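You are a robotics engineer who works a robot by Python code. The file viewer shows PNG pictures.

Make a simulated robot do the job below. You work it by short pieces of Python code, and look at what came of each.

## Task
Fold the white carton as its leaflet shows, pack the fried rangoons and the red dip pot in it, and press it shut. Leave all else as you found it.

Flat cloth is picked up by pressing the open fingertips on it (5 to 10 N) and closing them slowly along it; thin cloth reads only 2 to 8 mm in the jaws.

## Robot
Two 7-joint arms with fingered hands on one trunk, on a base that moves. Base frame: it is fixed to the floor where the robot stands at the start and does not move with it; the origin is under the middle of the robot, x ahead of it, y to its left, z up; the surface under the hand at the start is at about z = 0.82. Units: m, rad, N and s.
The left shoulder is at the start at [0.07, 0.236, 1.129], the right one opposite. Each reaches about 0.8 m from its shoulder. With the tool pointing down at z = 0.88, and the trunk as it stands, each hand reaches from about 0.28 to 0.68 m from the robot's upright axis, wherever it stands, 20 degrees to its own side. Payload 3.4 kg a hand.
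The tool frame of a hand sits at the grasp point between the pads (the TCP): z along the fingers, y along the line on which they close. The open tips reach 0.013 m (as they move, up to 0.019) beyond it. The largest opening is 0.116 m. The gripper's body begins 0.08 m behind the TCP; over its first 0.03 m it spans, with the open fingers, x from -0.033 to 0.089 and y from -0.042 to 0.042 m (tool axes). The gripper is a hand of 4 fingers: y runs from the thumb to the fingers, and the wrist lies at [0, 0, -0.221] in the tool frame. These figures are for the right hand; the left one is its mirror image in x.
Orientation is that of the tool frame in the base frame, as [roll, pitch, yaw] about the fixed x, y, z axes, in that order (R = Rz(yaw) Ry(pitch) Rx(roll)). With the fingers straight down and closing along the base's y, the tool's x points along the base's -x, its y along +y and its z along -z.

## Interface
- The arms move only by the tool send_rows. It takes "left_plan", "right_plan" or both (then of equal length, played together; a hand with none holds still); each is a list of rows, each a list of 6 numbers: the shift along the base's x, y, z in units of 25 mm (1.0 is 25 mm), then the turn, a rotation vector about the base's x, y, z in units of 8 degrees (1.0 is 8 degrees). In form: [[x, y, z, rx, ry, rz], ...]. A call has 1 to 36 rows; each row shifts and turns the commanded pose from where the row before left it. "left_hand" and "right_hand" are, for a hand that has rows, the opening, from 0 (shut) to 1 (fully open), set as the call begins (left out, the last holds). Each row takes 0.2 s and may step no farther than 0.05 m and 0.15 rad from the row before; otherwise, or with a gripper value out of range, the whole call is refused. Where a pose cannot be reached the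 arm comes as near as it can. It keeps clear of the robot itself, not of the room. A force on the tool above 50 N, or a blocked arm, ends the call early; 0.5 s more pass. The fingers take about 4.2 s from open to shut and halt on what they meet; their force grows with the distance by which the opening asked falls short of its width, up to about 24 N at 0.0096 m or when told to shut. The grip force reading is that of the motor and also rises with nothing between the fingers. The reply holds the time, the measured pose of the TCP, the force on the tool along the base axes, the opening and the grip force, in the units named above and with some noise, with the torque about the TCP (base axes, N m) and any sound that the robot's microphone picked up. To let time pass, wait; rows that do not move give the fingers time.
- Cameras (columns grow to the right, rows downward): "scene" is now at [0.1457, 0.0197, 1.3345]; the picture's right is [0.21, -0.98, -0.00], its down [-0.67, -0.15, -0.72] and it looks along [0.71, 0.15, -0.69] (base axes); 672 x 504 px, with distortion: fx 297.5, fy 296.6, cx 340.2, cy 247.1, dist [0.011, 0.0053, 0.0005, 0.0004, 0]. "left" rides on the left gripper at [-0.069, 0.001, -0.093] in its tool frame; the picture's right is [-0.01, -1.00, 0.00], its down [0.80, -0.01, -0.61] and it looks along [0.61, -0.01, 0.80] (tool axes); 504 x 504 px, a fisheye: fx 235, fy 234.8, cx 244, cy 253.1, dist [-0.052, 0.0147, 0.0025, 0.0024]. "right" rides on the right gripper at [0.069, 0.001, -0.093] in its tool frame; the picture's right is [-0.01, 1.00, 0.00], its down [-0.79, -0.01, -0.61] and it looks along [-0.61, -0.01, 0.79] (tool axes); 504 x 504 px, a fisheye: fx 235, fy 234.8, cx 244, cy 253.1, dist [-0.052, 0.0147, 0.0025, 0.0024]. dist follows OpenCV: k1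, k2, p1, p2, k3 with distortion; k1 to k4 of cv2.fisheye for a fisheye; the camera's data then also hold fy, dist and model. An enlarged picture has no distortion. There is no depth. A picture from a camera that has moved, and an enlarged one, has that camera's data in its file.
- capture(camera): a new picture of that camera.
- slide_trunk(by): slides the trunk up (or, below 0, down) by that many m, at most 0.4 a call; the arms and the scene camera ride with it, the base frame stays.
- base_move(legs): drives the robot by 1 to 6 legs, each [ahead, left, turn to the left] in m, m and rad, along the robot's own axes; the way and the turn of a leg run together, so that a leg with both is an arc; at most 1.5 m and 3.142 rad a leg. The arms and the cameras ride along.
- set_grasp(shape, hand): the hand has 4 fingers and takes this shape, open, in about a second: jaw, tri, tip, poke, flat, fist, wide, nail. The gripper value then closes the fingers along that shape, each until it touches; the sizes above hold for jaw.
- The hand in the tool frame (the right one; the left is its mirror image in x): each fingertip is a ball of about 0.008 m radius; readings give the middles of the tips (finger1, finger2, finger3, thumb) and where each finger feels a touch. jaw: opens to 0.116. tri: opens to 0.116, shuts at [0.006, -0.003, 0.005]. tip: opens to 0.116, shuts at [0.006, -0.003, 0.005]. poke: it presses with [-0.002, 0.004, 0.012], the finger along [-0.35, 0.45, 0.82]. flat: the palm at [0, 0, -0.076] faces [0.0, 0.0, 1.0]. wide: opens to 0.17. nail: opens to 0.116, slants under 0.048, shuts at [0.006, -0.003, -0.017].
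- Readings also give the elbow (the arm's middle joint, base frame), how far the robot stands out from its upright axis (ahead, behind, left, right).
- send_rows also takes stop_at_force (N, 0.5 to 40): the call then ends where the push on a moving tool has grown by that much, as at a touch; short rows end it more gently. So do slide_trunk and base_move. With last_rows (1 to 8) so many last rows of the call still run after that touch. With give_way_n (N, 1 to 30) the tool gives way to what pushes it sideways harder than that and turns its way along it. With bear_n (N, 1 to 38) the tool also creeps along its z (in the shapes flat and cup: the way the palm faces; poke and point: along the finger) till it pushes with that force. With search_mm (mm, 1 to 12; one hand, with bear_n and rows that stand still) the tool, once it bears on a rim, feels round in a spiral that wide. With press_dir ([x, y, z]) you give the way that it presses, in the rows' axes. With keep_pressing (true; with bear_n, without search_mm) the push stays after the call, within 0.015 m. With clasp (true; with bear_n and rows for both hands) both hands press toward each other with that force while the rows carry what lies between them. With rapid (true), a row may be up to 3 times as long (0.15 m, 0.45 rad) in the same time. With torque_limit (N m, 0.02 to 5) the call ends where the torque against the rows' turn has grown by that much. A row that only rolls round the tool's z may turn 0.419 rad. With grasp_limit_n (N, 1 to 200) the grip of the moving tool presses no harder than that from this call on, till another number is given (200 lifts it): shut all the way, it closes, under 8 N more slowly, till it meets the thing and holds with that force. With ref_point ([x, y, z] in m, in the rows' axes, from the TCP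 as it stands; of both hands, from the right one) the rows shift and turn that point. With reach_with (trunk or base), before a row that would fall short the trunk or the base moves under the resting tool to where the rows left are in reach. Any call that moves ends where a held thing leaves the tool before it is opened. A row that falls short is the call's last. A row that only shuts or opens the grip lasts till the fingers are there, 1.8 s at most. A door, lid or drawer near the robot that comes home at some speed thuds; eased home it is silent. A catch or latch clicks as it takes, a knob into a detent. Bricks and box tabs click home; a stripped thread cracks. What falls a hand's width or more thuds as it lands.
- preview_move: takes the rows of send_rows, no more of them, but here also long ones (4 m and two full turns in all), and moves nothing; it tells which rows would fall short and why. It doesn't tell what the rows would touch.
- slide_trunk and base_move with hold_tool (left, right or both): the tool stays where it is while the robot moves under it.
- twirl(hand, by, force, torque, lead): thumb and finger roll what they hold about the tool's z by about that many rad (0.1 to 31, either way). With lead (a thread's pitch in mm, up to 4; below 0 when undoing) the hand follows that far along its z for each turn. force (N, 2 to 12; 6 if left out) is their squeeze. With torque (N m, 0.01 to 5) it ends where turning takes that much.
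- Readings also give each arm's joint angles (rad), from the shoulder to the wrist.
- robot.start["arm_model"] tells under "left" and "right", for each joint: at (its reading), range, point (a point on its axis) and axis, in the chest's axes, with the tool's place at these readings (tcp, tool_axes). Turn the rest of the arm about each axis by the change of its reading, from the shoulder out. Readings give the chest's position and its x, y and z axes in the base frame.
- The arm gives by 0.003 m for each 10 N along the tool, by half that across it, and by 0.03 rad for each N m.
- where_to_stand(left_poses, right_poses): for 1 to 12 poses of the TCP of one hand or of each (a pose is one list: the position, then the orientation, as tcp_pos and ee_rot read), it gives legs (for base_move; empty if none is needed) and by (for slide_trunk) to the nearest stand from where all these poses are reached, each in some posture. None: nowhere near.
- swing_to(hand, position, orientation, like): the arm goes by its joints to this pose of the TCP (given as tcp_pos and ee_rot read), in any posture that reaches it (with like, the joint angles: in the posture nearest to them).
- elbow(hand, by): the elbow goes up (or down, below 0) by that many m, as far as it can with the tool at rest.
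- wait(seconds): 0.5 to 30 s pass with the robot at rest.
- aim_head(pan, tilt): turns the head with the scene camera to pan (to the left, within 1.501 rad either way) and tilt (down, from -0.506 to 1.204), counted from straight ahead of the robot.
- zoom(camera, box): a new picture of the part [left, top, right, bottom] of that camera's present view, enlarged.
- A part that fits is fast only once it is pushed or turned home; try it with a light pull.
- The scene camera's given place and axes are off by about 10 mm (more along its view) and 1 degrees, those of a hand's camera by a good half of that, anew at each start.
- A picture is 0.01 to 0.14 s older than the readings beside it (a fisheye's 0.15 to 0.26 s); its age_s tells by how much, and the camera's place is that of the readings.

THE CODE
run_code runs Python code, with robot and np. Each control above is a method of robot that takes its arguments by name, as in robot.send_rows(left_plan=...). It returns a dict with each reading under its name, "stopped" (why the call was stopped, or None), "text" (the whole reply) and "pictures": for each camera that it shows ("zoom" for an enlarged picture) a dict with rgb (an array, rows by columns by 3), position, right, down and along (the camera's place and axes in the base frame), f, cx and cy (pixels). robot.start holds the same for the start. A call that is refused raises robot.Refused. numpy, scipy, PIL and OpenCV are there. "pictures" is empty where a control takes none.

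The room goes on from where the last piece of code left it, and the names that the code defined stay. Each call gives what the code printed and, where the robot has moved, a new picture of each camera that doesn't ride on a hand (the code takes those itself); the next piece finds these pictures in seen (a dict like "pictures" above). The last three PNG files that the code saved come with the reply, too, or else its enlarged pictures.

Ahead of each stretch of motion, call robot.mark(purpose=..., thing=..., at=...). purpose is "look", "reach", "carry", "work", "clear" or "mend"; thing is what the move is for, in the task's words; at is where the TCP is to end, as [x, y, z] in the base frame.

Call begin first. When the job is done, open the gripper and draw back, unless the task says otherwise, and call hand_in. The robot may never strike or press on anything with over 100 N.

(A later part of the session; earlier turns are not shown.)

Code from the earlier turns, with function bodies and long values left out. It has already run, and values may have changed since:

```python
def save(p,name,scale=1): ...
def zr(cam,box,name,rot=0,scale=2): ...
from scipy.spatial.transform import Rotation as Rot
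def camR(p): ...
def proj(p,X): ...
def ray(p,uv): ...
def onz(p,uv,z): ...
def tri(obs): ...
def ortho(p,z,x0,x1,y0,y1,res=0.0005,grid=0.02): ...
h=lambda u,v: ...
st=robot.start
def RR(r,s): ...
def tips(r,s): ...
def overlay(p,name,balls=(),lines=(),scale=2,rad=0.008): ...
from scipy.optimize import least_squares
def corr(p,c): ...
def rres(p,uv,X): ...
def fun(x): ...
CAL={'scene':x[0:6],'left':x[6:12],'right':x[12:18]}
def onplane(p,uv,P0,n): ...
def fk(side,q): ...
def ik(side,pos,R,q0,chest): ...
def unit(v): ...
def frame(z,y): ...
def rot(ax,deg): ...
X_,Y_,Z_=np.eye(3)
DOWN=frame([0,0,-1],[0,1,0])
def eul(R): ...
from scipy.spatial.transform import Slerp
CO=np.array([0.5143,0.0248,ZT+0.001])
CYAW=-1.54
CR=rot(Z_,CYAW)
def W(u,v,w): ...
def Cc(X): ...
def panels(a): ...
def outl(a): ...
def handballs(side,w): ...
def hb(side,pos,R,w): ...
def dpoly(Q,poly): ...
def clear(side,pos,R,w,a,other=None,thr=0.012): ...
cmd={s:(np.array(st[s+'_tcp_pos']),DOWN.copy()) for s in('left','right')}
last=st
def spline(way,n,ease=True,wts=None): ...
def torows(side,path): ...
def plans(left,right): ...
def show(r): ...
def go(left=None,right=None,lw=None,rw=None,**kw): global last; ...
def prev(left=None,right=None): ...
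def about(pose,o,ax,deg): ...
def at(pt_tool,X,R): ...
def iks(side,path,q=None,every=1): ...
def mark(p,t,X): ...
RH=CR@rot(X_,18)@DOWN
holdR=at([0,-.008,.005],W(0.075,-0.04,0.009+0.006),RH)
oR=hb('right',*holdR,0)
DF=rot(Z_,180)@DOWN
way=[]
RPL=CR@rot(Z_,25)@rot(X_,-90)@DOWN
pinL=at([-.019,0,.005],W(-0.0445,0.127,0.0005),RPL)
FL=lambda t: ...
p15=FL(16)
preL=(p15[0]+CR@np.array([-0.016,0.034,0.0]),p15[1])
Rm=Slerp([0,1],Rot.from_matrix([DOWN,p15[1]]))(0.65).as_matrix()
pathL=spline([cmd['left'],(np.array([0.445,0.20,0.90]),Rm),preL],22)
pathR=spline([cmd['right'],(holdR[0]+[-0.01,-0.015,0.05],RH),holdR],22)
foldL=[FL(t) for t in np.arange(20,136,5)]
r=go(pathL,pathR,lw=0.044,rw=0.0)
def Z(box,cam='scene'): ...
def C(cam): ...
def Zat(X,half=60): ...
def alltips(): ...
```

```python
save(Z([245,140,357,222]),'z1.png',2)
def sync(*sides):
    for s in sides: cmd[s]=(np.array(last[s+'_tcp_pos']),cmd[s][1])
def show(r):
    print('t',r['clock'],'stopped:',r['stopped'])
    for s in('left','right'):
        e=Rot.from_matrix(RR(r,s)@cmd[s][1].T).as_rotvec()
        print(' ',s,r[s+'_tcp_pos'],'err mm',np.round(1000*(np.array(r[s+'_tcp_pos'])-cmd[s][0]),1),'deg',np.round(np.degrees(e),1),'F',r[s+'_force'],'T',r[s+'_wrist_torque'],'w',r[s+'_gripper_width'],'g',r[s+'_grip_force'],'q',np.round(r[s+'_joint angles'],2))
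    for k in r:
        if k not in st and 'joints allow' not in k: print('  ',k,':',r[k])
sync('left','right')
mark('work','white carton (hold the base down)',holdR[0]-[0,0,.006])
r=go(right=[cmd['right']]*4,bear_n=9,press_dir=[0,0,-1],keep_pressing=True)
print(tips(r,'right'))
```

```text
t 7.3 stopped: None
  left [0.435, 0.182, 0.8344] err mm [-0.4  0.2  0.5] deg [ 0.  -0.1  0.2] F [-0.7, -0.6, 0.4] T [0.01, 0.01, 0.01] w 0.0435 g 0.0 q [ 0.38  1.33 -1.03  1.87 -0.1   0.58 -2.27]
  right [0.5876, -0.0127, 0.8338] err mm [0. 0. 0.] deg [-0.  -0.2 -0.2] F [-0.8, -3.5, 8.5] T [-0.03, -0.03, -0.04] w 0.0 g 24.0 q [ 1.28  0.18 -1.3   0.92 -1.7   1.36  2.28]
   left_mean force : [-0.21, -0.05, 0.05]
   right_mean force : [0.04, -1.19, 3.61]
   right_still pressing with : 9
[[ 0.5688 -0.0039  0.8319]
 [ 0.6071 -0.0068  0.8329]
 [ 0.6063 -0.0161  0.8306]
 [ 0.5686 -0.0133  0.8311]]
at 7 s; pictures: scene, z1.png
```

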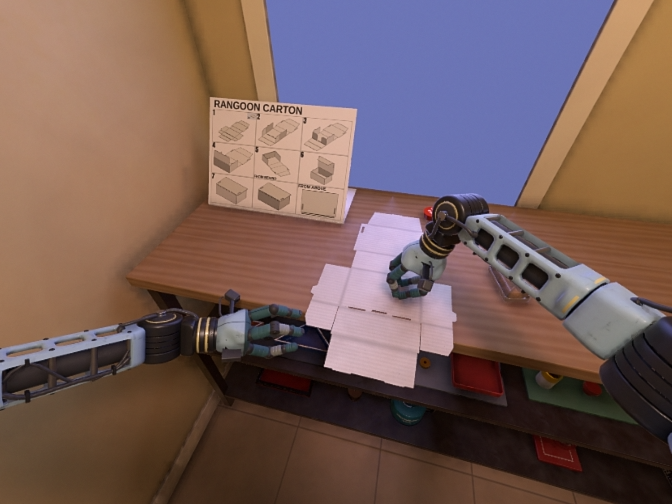

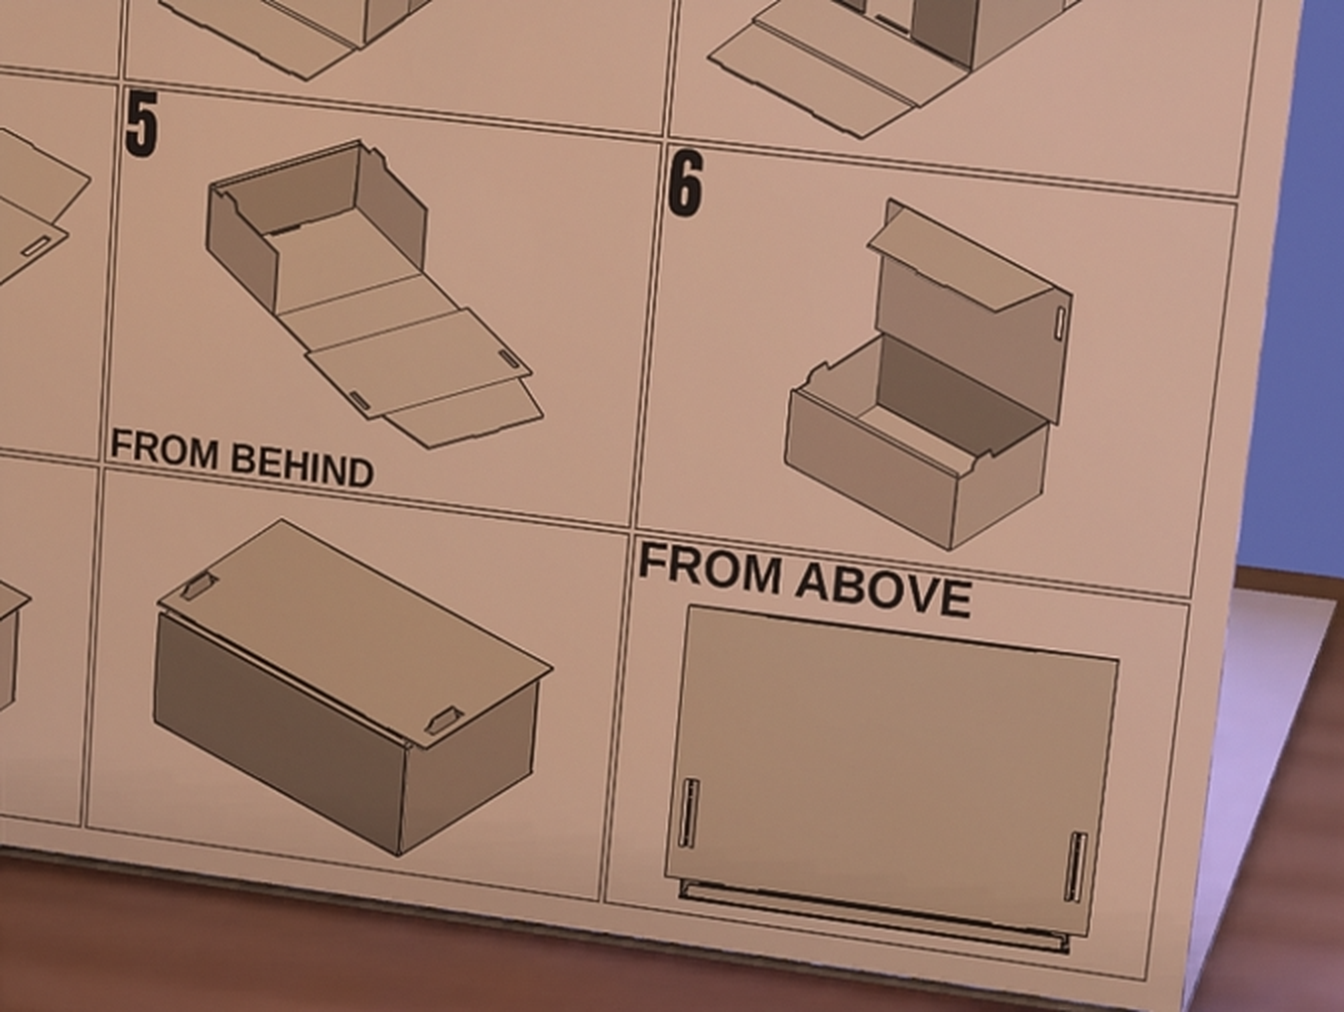

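```python
mark('reach','white carton (left side wall)',p15[0])
r=go(spline([cmd['left'],p15],5),lw=0.036)
r=go([p15]*3,lw=0.0,grasp_limit_n=4)
overlay(Zat(W(0,0.09,0.03),60),'z2.png',alltips(),outl({'wL':16}))
overlay(C('left'),'z3.png',alltips(),outl({'wL':16}))
```

```text
t 9.4 stopped: None
  left [0.4548, 0.1484, 0.8346] err mm [1.  0.1 2. ] deg [ 0.  -0.1  0.2] F [-0.2, 0.2, 0.4] T [0.0, -0.01, 0.01] w 0.0343 g 0.0 q [ 0.46  1.23 -1.07  1.85 -0.22  0.5  -2.15]
  right [0.5877, -0.0125, 0.8337] err mm [ 0.1  0.2 -0.1] deg [-0.  -0.2 -0.3] F [-0.6, -3.7, 8.6] T [-0.07, -0.06, 0.01] w 0.0 g 24.3 q [ 1.28  0.18 -1.3   0.92 -1.7   1.35  2.28]
   right_still pressing with : 9
t 11.2 stopped: None
  left [0.4553, 0.1484, 0.8343] err mm [1.5 0.1 1.7] deg [-0.   0.   0.2] F [0.4, -0.6, -0.3] T [0.01, 0.01, -0.01] w 0.0002 g 3.9 q [ 0.47  1.23 -1.07  1.85 -0.22  0.5  -2.15]
  right [0.5877, -0.0122, 0.8337] err mm [ 0.1  0.5 -0.1] deg [-0.  -0.2 -0.2] F [-0.6, -3.3, 9.5] T [-0.06, -0.04, -0.05] w 0.0 g 24.1 q [ 1.28  0.18 -1.3   0.92 -1.7   1.35  2.28]
   left_mean force : [0.04, 0.02, -0.34]
   left_touch : [[-0.0211, 0.0031, 0.0042], None, None, [-0.0166, 0.0002, 0.0034]]
   right_mean force : [-0.71, -3.67, 9.11]
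   right_still pressing with : 9
at 11 s; pictures: scene, z2.png, z3.png
```

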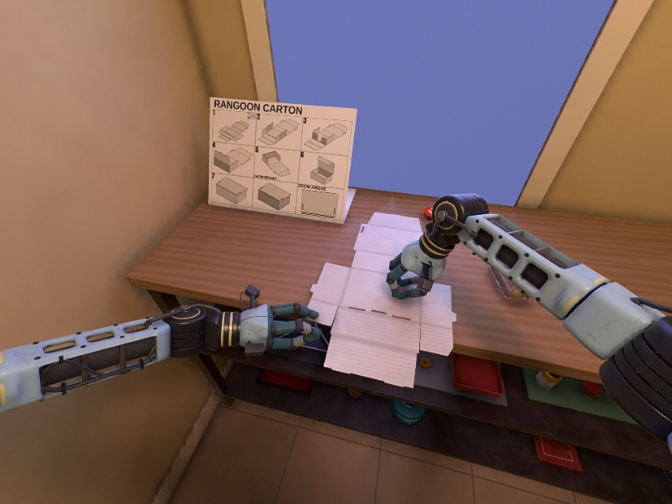

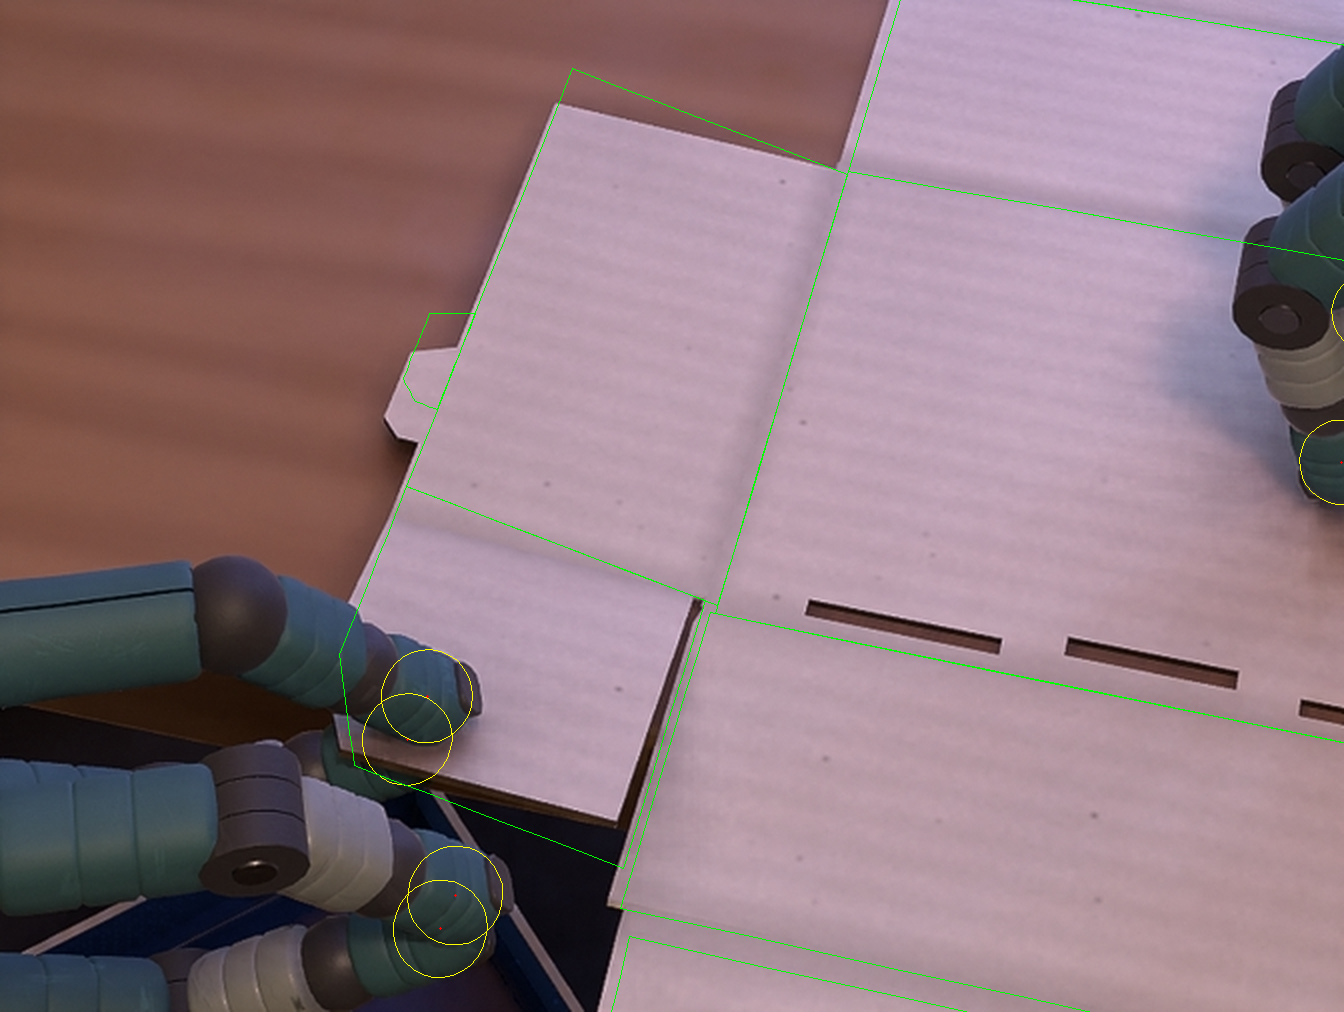

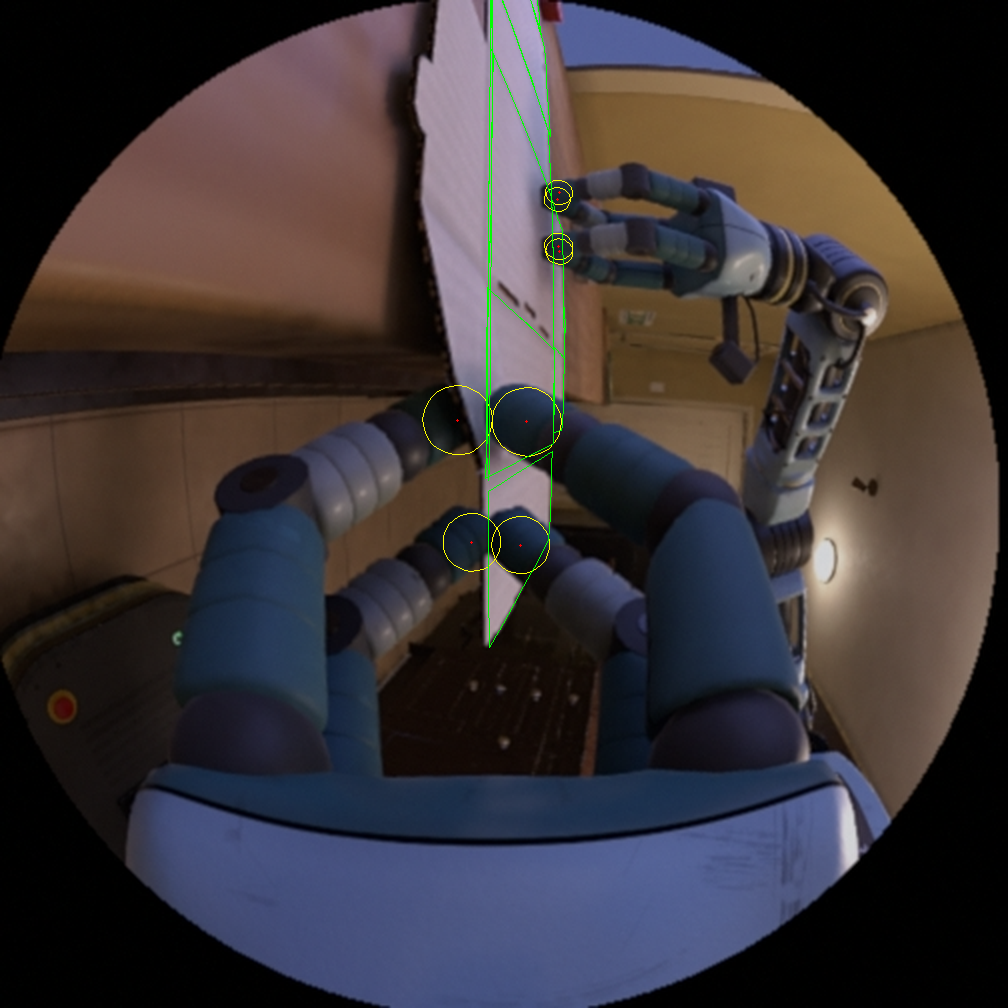

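```python
CO=CO+[0,0.0016,0]
sync('left');p0=cmd['left']
def ease(n): t=np.arange(1,n+1)/n;return 0.5*t+0.5*(3*t**2-2*t**3)
path=[about(p0,W(0,.083,0),CR@X_,t) for t in 96*ease(22)]
mark('work','white carton (left side wall)',path[-1][0])
r=go(path,grasp_limit_n=8)
a={'wL':108}
ZS=Zat(W(0,0.06,0.03),70);overlay(ZS,'z1.png',alltips(),outl(a))
overlay(C('left'),'z2.png',alltips(),outl(a));overlay(C('right'),'z3.png',alltips(),outl(a))
```

```text
t 16.2 stopped: None
  left [0.454, 0.0945, 0.8554] err mm [ 0.2  0.6 -1.4] deg [-0.3 -0.1  0.2] F [0.4, 1.3, 2.6] T [-0.01, -0.04, 0.09] w 0.0002 g 7.9 q [ 1.52  0.4  -1.8   1.97 -2.16  1.72 -0.08]
  right [0.588, -0.0129, 0.8345] err mm [ 0.4 -0.2  0.7] deg [ 0.1 -0.2 -0.1] F [0.0, -1.6, 8.4] T [0.0, -0.03, 0.02] w 0.0 g 24.3 q [ 1.28  0.18 -1.3   0.92 -1.7   1.35  2.27]
   left_touch : [[-0.0201, 0.0026, 0.0034], None, None, [-0.017, -0.0007, 0.0037]]
   right_still pressing with : 9
at 16 s; pictures: scene, z1.png, z2.png, z3.png
```

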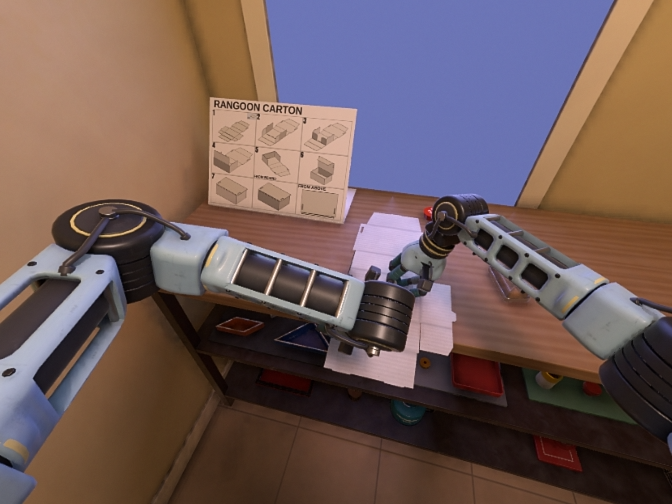

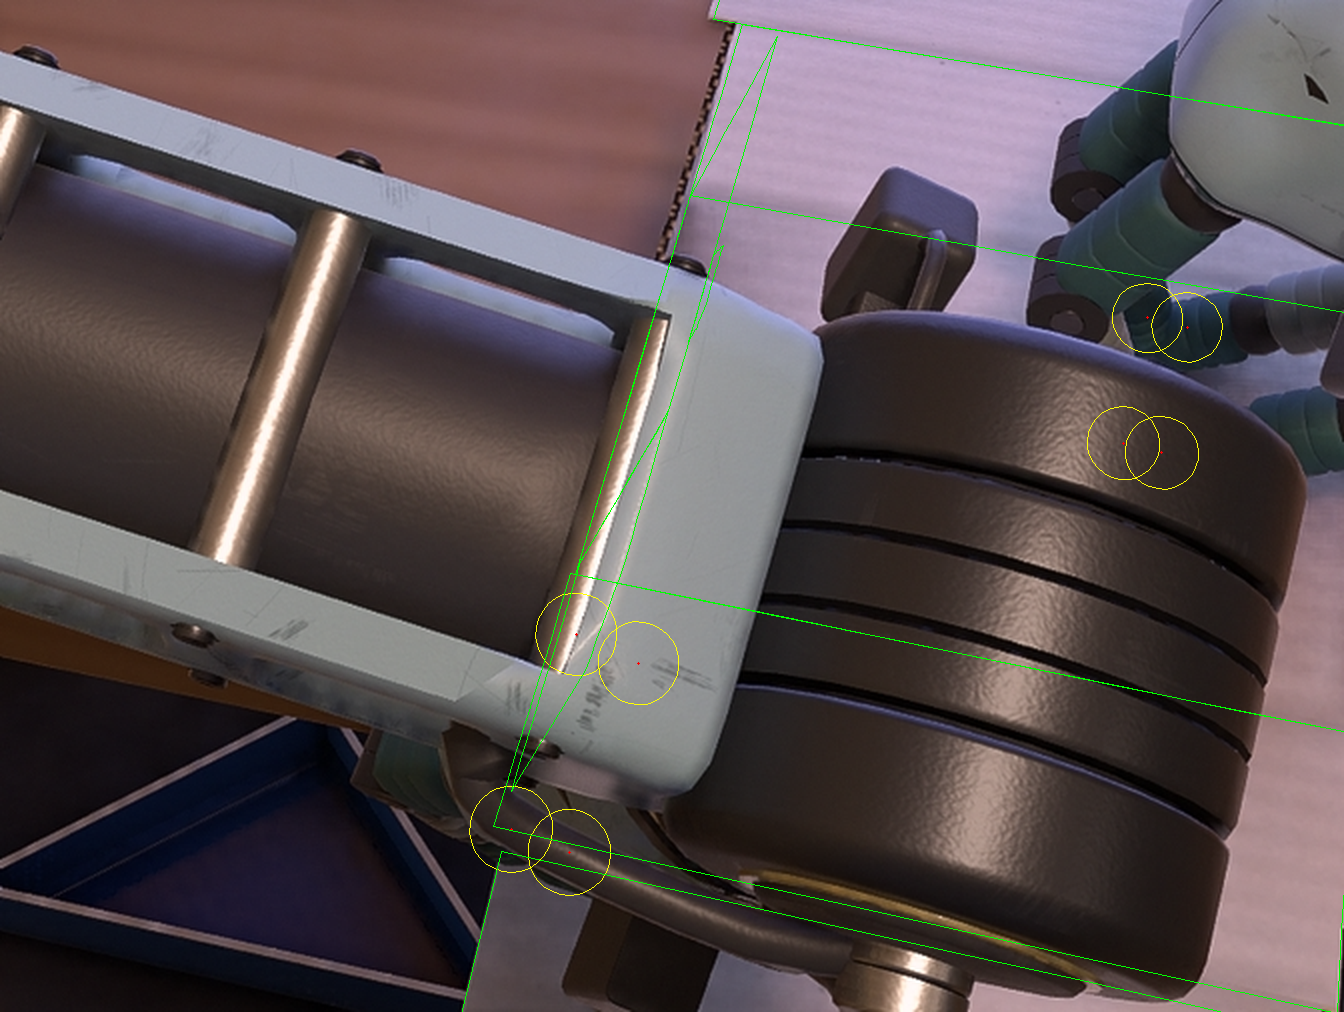

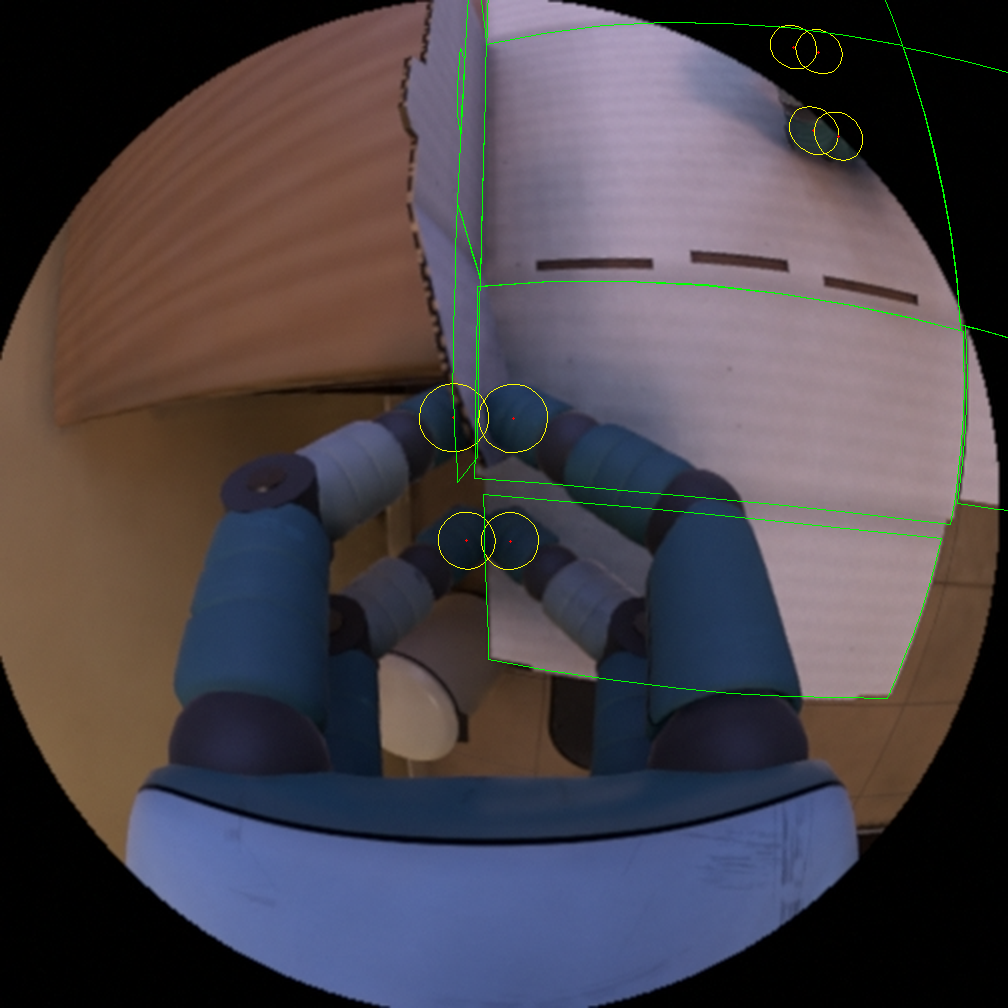

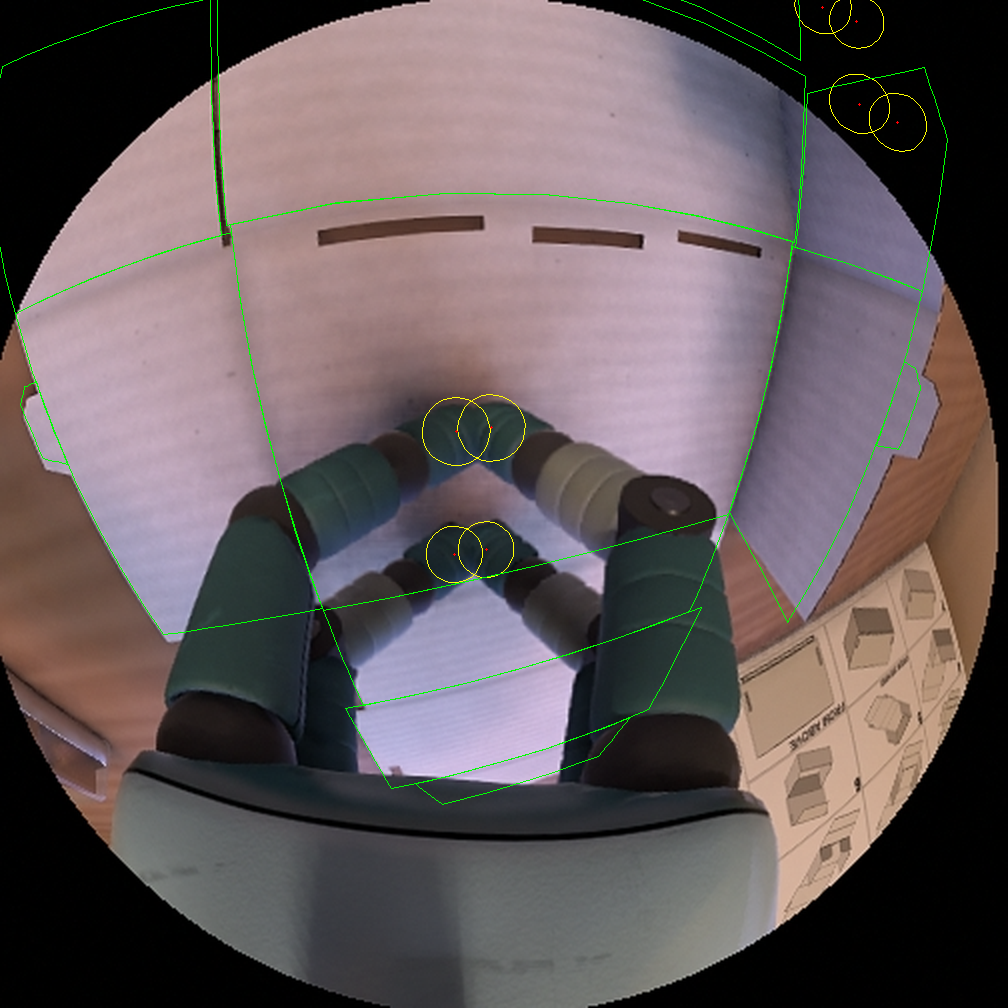

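```python
def fit(obs,a0,free,pose=False):
    # obs: (picture, 2x pixel, panel, corner index)
    global CO,CR,CYAW
    c0,y0=CO.copy(),CYAW
    def setp(x):
        global CO,CR,CYAW
        a=dict(a0);a.update(zip(free,x[:len(free)]))
        if pose: CO=c0+np.r_[x[-3:-1]/1000,0];CYAW=y0+x[-1];CR=rot(Z_,CYAW)
        return a
    def f(x):
        P=panels(setp(x));return np.concatenate([rres(p,h(*uv),P[k][i])*1000 for p,uv,k,i in obs])
    s=least_squares(f,[a0.get(k,0) for k in free]+([0,0,0] if pose else []));a=setp(s.x)
    print({k:round(float(v),1) for k,v in a.items()},CO,round(CYAW,2),'res',np.round(np.linalg.norm(s.fun.reshape(-1,3),axis=1),1));return a
pl,pr=C('left'),C('right')
fit([(pl,(412,205),'wL',1)],a,['wL']);fit([(pr,(806,621),'wL',2),(pr,(893,457),'tL',4)],a,['wL'])
mark('work','white carton (left side wall)',cmd['left'][0])
r=go([cmd['left']]*2,lw=0.044)
a={'wL':70}
pl,pr=C('left'),C('right')
overlay(pl,'z2.png',alltips(),outl(a));overlay(pr,'z3.png',alltips(),outl(a))
```

```text
{'wL': 99.4} [0.5143 0.0264 0.821 ] -1.54 res [0.4]
{'wL': 99.7} [0.5143 0.0264 0.821 ] -1.54 res [1.3 2.9]
t 18.2 stopped: None
  left [0.4544, 0.0933, 0.8544] err mm [ 0.6 -0.6 -2.4] deg [-0.3  0.1  0.2] F [0.2, 0.6, 0.9] T [-0.03, -0.01, 0.02] w 0.0448 g 0.1 q [ 1.52  0.4  -1.8   1.97 -2.15  1.72 -0.08]
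  right [0.588, -0.0129, 0.8344] err mm [ 0.4 -0.2  0.6] deg [ 0.2 -0.2 -0.1] F [-0.3, 0.1, 9.1] T [-0.01, -0.05, -0.01] w 0.0 g 24.2 q [ 1.28  0.18 -1.3   0.92 -1.7   1.35  2.28]
   left_mean force : [-0.27, 0.63, 0.64]
   left_touch : [[-0.0215, 0.0284, -0.0057], None, None, None]
   right_mean force : [-0.35, -0.52, 8.51]
   right_still pressing with : 9
at 18 s; pictures: scene, z2.png, z3.png
```

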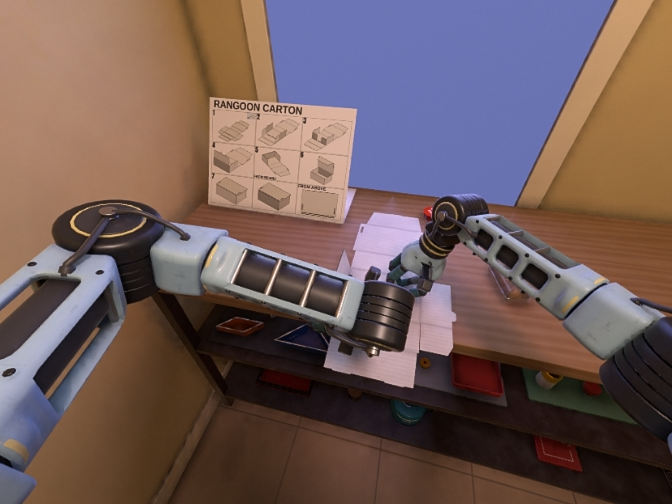

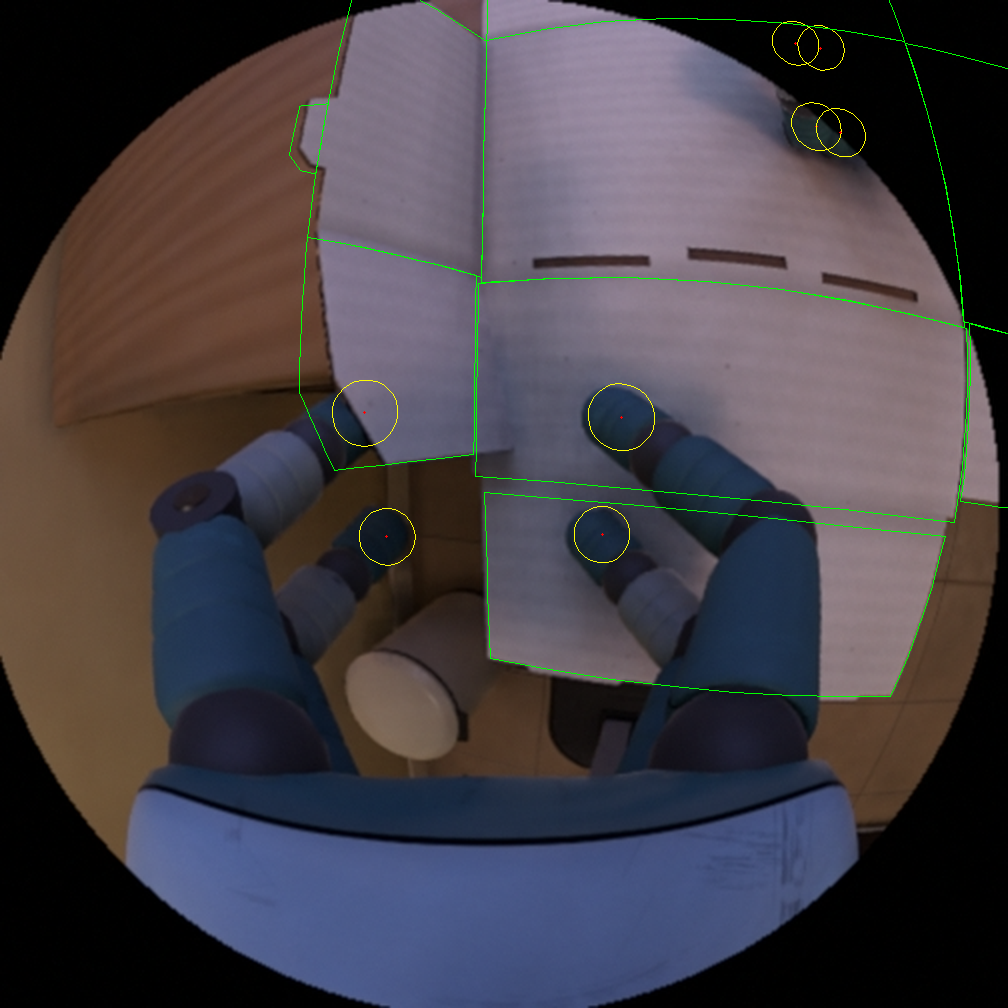

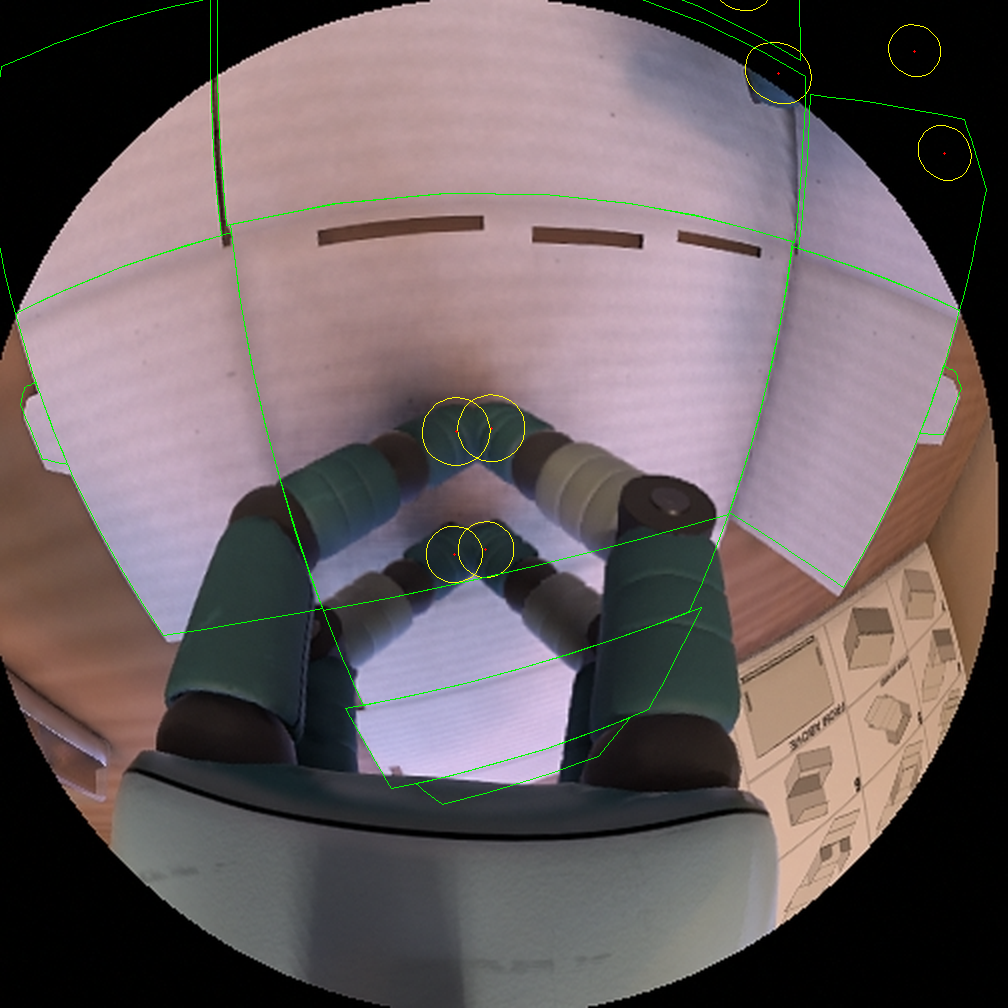

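```python
a=fit([(pl,(318,233),'wL',1),(pl,(384,464),'eL',3),(pl,(512,450),'eL',4),(pl,(338,97),'tL',4),(pr,(839,596),'wL',2)],{'wL':72,'eL':10},['wL','eL'])
r=robot.wait(seconds=2);last=r;show(r)
pl=C('left');overlay(pl,'z2.png',alltips(),outl(a))
```

```text
{'wL': 74.8, 'eL': 14.7} [0.5143 0.0264 0.821 ] -1.54 res [0.6 1.  0.6 0.8 1.3]
t 20.4 stopped: None
  left [0.4545, 0.0932, 0.8542] err mm [ 0.7 -0.7 -2.6] deg [-0.3  0.1  0.2] F [0.1, -0.2, 1.3] T [-0.02, -0.02, 0.01] w 0.0453 g 0.1 q [ 1.52  0.4  -1.8   1.97 -2.15  1.72 -0.08]
  right [0.588, -0.0129, 0.8344] err mm [ 0.4 -0.2  0.6] deg [ 0.2 -0.2 -0.1] F [-0.9, -0.4, 8.7] T [-0.02, 0.0, 0.03] w 0.0 g 23.9 q [ 1.28  0.18 -1.3   0.92 -1.7   1.35  2.28]
   left_mean force : [-0.02, 0.67, -0.15]
   left_touch : [[-0.0217, 0.0292, -0.0064], None, None, None]
   right_mean force : [-0.24, -0.58, 8.5]
   right_still pressing with : 9
at 20 s; pictures: scene, z2.png
```

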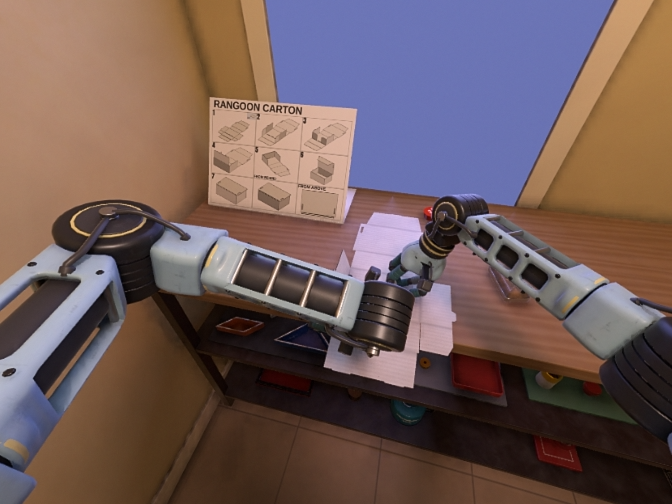

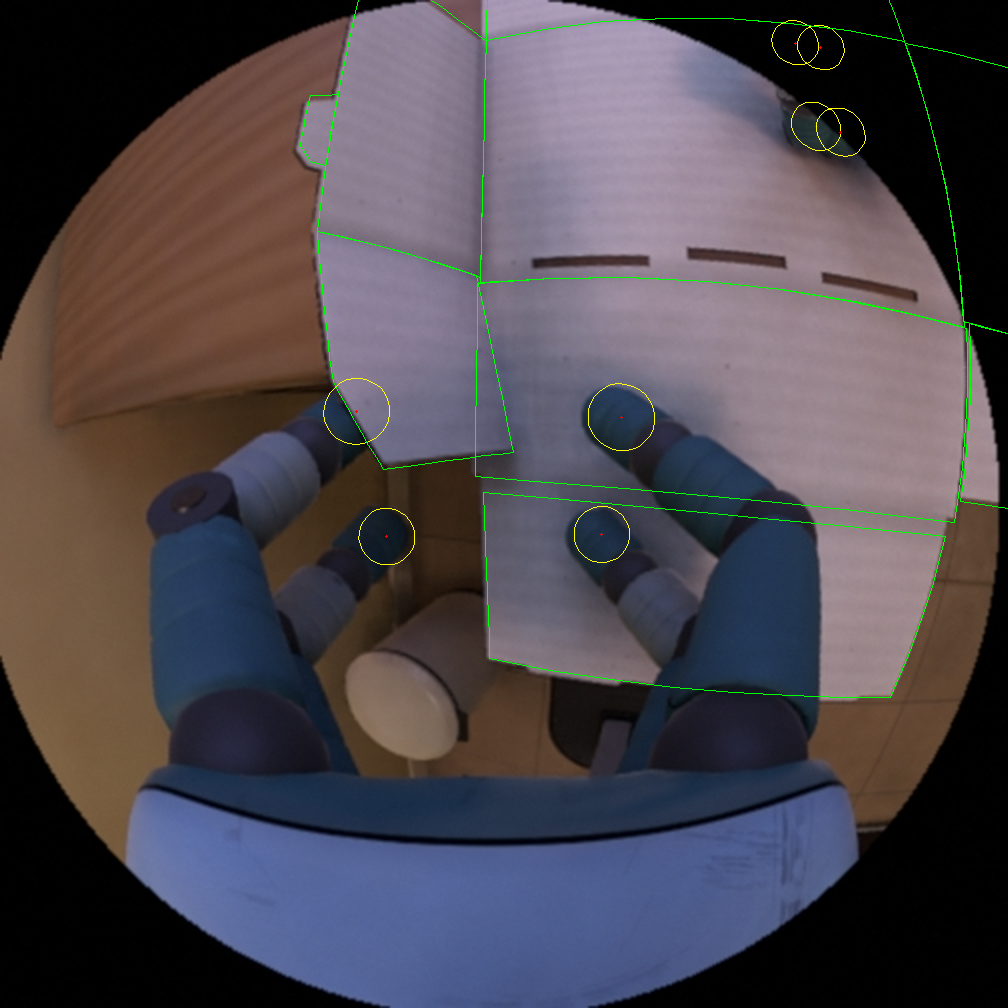

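```python
g0=at([-.019,0,.005],W(0.012,0.131,0),RPL)
G=lambda t: about(g0,W(0,.083,0),CR@X_,t)
oR=hb('right',*cmd['right'],0)
for t in (78,100,120,130,140,150): print(t,clear('left',*G(t),0.002,{'wL':t},oR,thr=0.03))
sync('left')
path=spline([cmd['left'],(G(85)[0]+[-0.03,0,0],G(85)[1]),G(78)],8)
iks('left',path+[G(t) for t in range(80,151,5)],every=4)
mark('reach','white carton (left side wall)',path[-1][0])
r=go(path)
a={'wL':55,'eL':5}
pl,pr=C('left'),C('right')
overlay(pl,'z2.png',alltips(),outl(a));overlay(pr,'z3.png',alltips(),outl(a))
```

```text
78 {'wL': 0, 'tL': 10, 'eL': 0, 'f': 24, 'table': 22, 'hand': 76}
100 {'base': 28, 'wL': 0, 'tL': 10, 'eL': 0, 'f': 21, 'table': 23, 'hand': 49}
120 {'base': 23, 'wL': 0, 'tL': 10, 'eL': 0, 'f': 14, 'table': 16, 'hand': 24}
130 {'base': 20, 'wL': 0, 'tL': 10, 'eL': 0, 'f': 10, 'r': 26, 'table': 12, 'hand': 6}
140 {'base': 12, 'wL': 0, 'tL': 10, 'eL': 0, 'f': 1, 'r': 17, 'table': 7, 'hand': -12}
150 {'base': -3, 'wL': 0, 'tL': 10, 'eL': 0, 'f': -13, 'r': 12, 'table': -3, 'hand': -10}
0 0.0 [ 1.52  0.45 -1.78  1.98 -2.16  1.67 -0.1 ] elbow [0.33 0.33 1.11]
4 0.0 [ 1.48  0.76 -1.68  2.09 -2.14  1.34 -0.17] elbow [0.28 0.41 1.11]
8 0.0 [ 1.44  0.83 -1.64  1.99 -2.07  1.14 -0.3 ] elbow [0.27 0.42 1.1 ]
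12 0.0 [ 1.52  0.54 -1.72  1.87 -2.13  1.47 -0.24] elbow [0.32 0.35 1.11]
16 0.0 [ 1.55  0.24 -1.84  1.65 -2.14  1.72 -0.26] elbow [0.34 0.27 1.11]
20 0.0 [ 1.5  -0.06 -1.98  1.35 -2.16  1.9  -0.36] elbow [0.34 0.2  1.1 ]
22 0.0001 [ 1.45 -0.2  -2.07  1.16 -2.18  1.96 -0.44] elbow [0.33 0.16 1.08]
t 22.5 stopped: None
  left [0.5087, 0.1196, 0.8664] err mm [-0.7  0.8  1.9] deg [-0.  -0.1  0.3] F [-0.2, 0.6, 0.0] T [0.0, 0.02, -0.04] w 0.0451 g 0.1 q [ 1.44  0.87 -1.64  2.01 -2.06  1.1  -0.29]
  right [0.588, -0.0128, 0.8344] err mm [ 0.4 -0.1  0.6] deg [ 0.1 -0.2 -0.1] F [-1.1, -0.8, 9.0] T [-0.02, -0.02, -0.02] w 0.0 g 24.6 q [ 1.28  0.18 -1.3   0.92 -1.7   1.35  2.27]
   right_still pressing with : 9
at 23 s; pictures: scene, z2.png, z3.png
```

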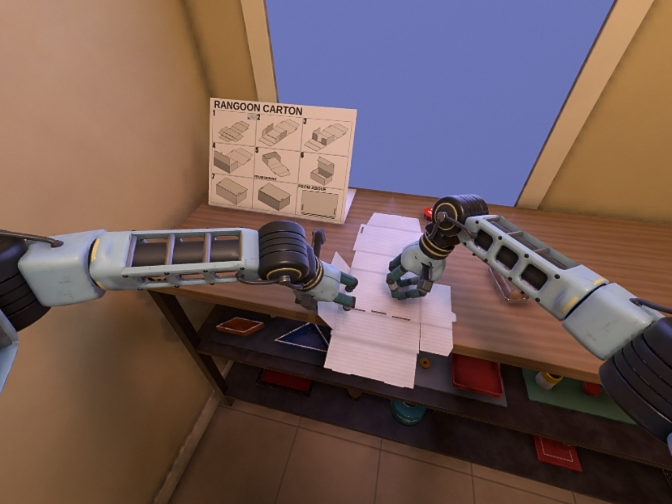

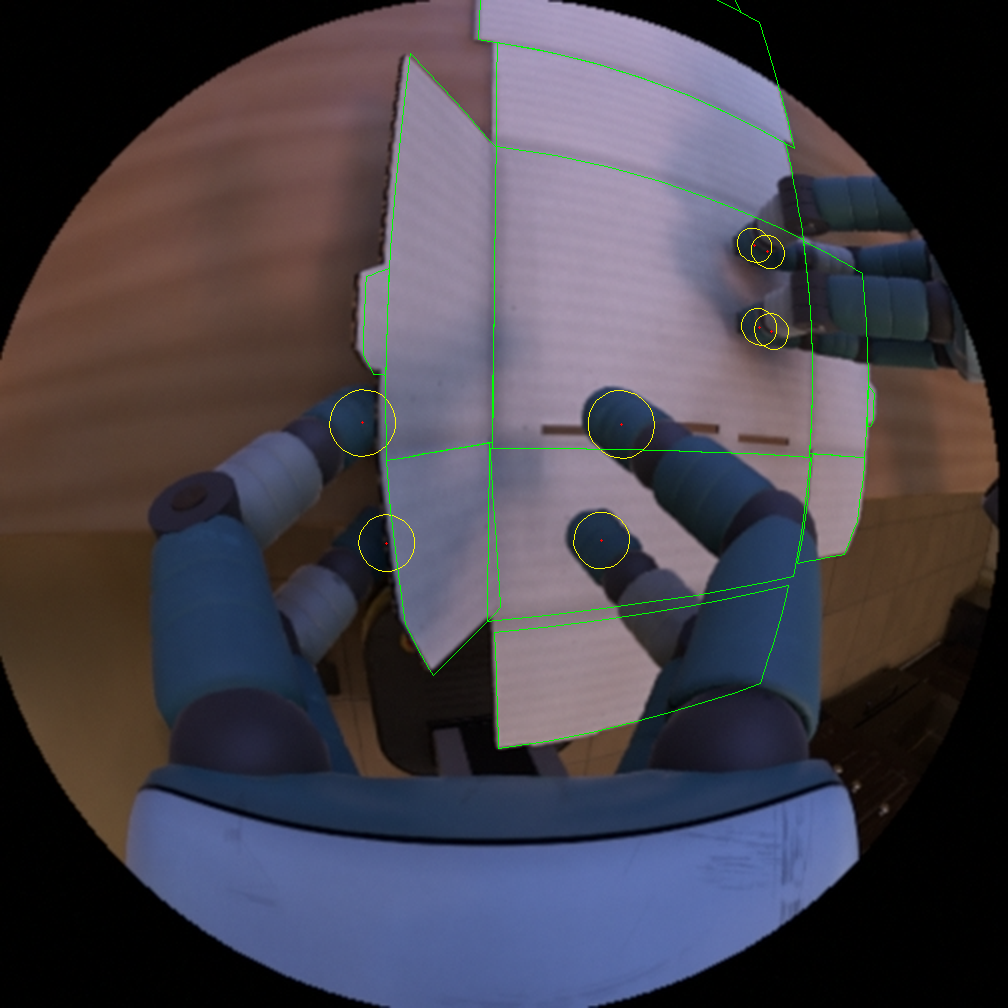

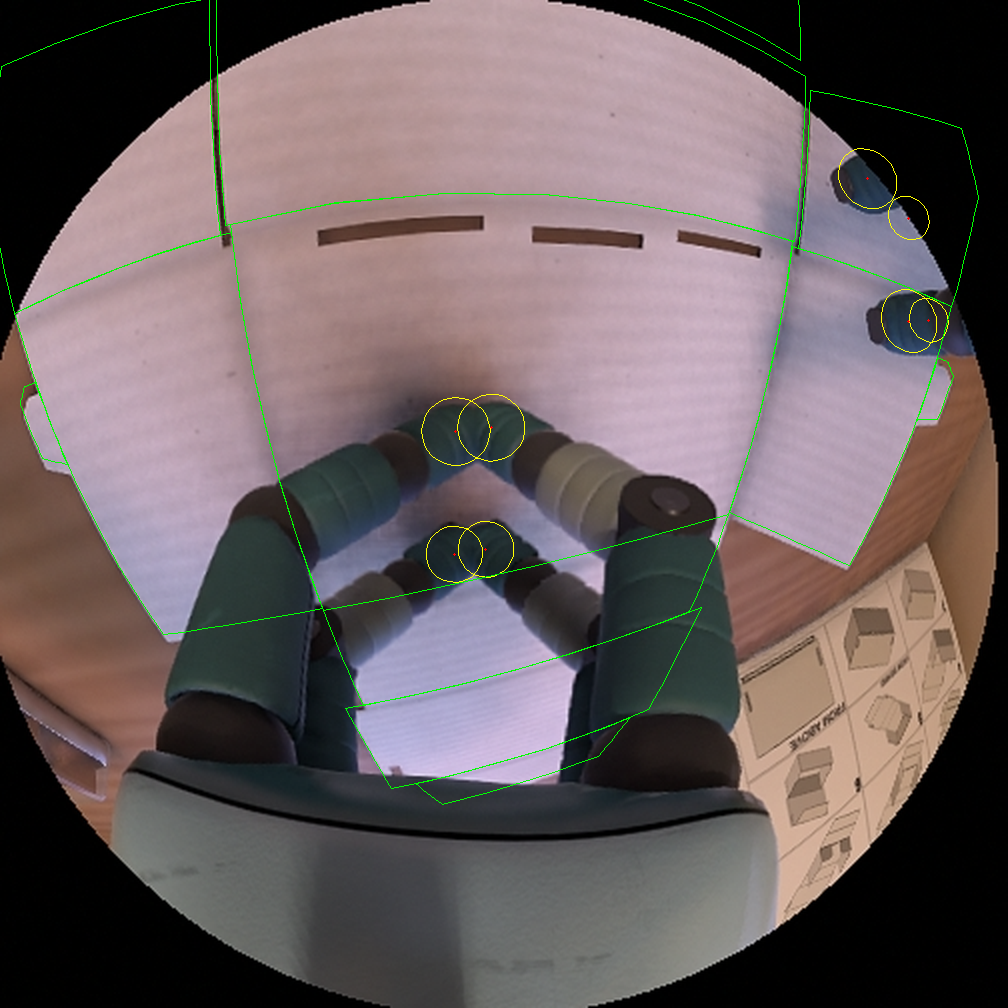

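```python
a=fit([(pl,(408,54),'wL',2),(pl,(431,670),'eL',3),(pl,(386,264),'tL',4),(pl,(359,348),'tL',2),(pr,(847,569),'wL',2)],{'wL':55,'eL':5},['wL','eL'])
r=robot.wait(seconds=3);last=r;show(r)
print(dpoly(tips(last,'left'),panels(a)['wL']))
overlay(Z([150,170,230,250],'left'),'z2.png',alltips(),outl(a))
```

```text
{'wL': 54.8, 'eL': 4.4} [0.5143 0.0264 0.821 ] -1.54 res [0.3 1.3 1.1 1.4 1.8]
t 25.5 stopped: None
  left [0.5087, 0.1196, 0.8663] err mm [-0.7  0.8  1.8] deg [-0.  -0.1  0.3] F [-0.5, 0.2, -0.1] T [0.02, -0.02, -0.02] w 0.0451 g 0.1 q [ 1.44  0.87 -1.64  2.01 -2.07  1.1  -0.29]
  right [0.588, -0.0128, 0.8344] err mm [ 0.4 -0.1  0.6] deg [ 0.1 -0.2 -0.1] F [-0.4, -1.2, 9.1] T [0.01, -0.06, 0.01] w 0.0 g 24.3 q [ 1.28  0.18 -1.3   0.92 -1.7   1.35  2.27]
   left_mean force : [-0.02, 0.2, -0.12]
   right_mean force : [-0.57, -1.22, 8.69]
   right_still pressing with : 9
[0.0099 0.0294 0.0483 0.0473]
at 26 s; pictures: scene, z2.png
```

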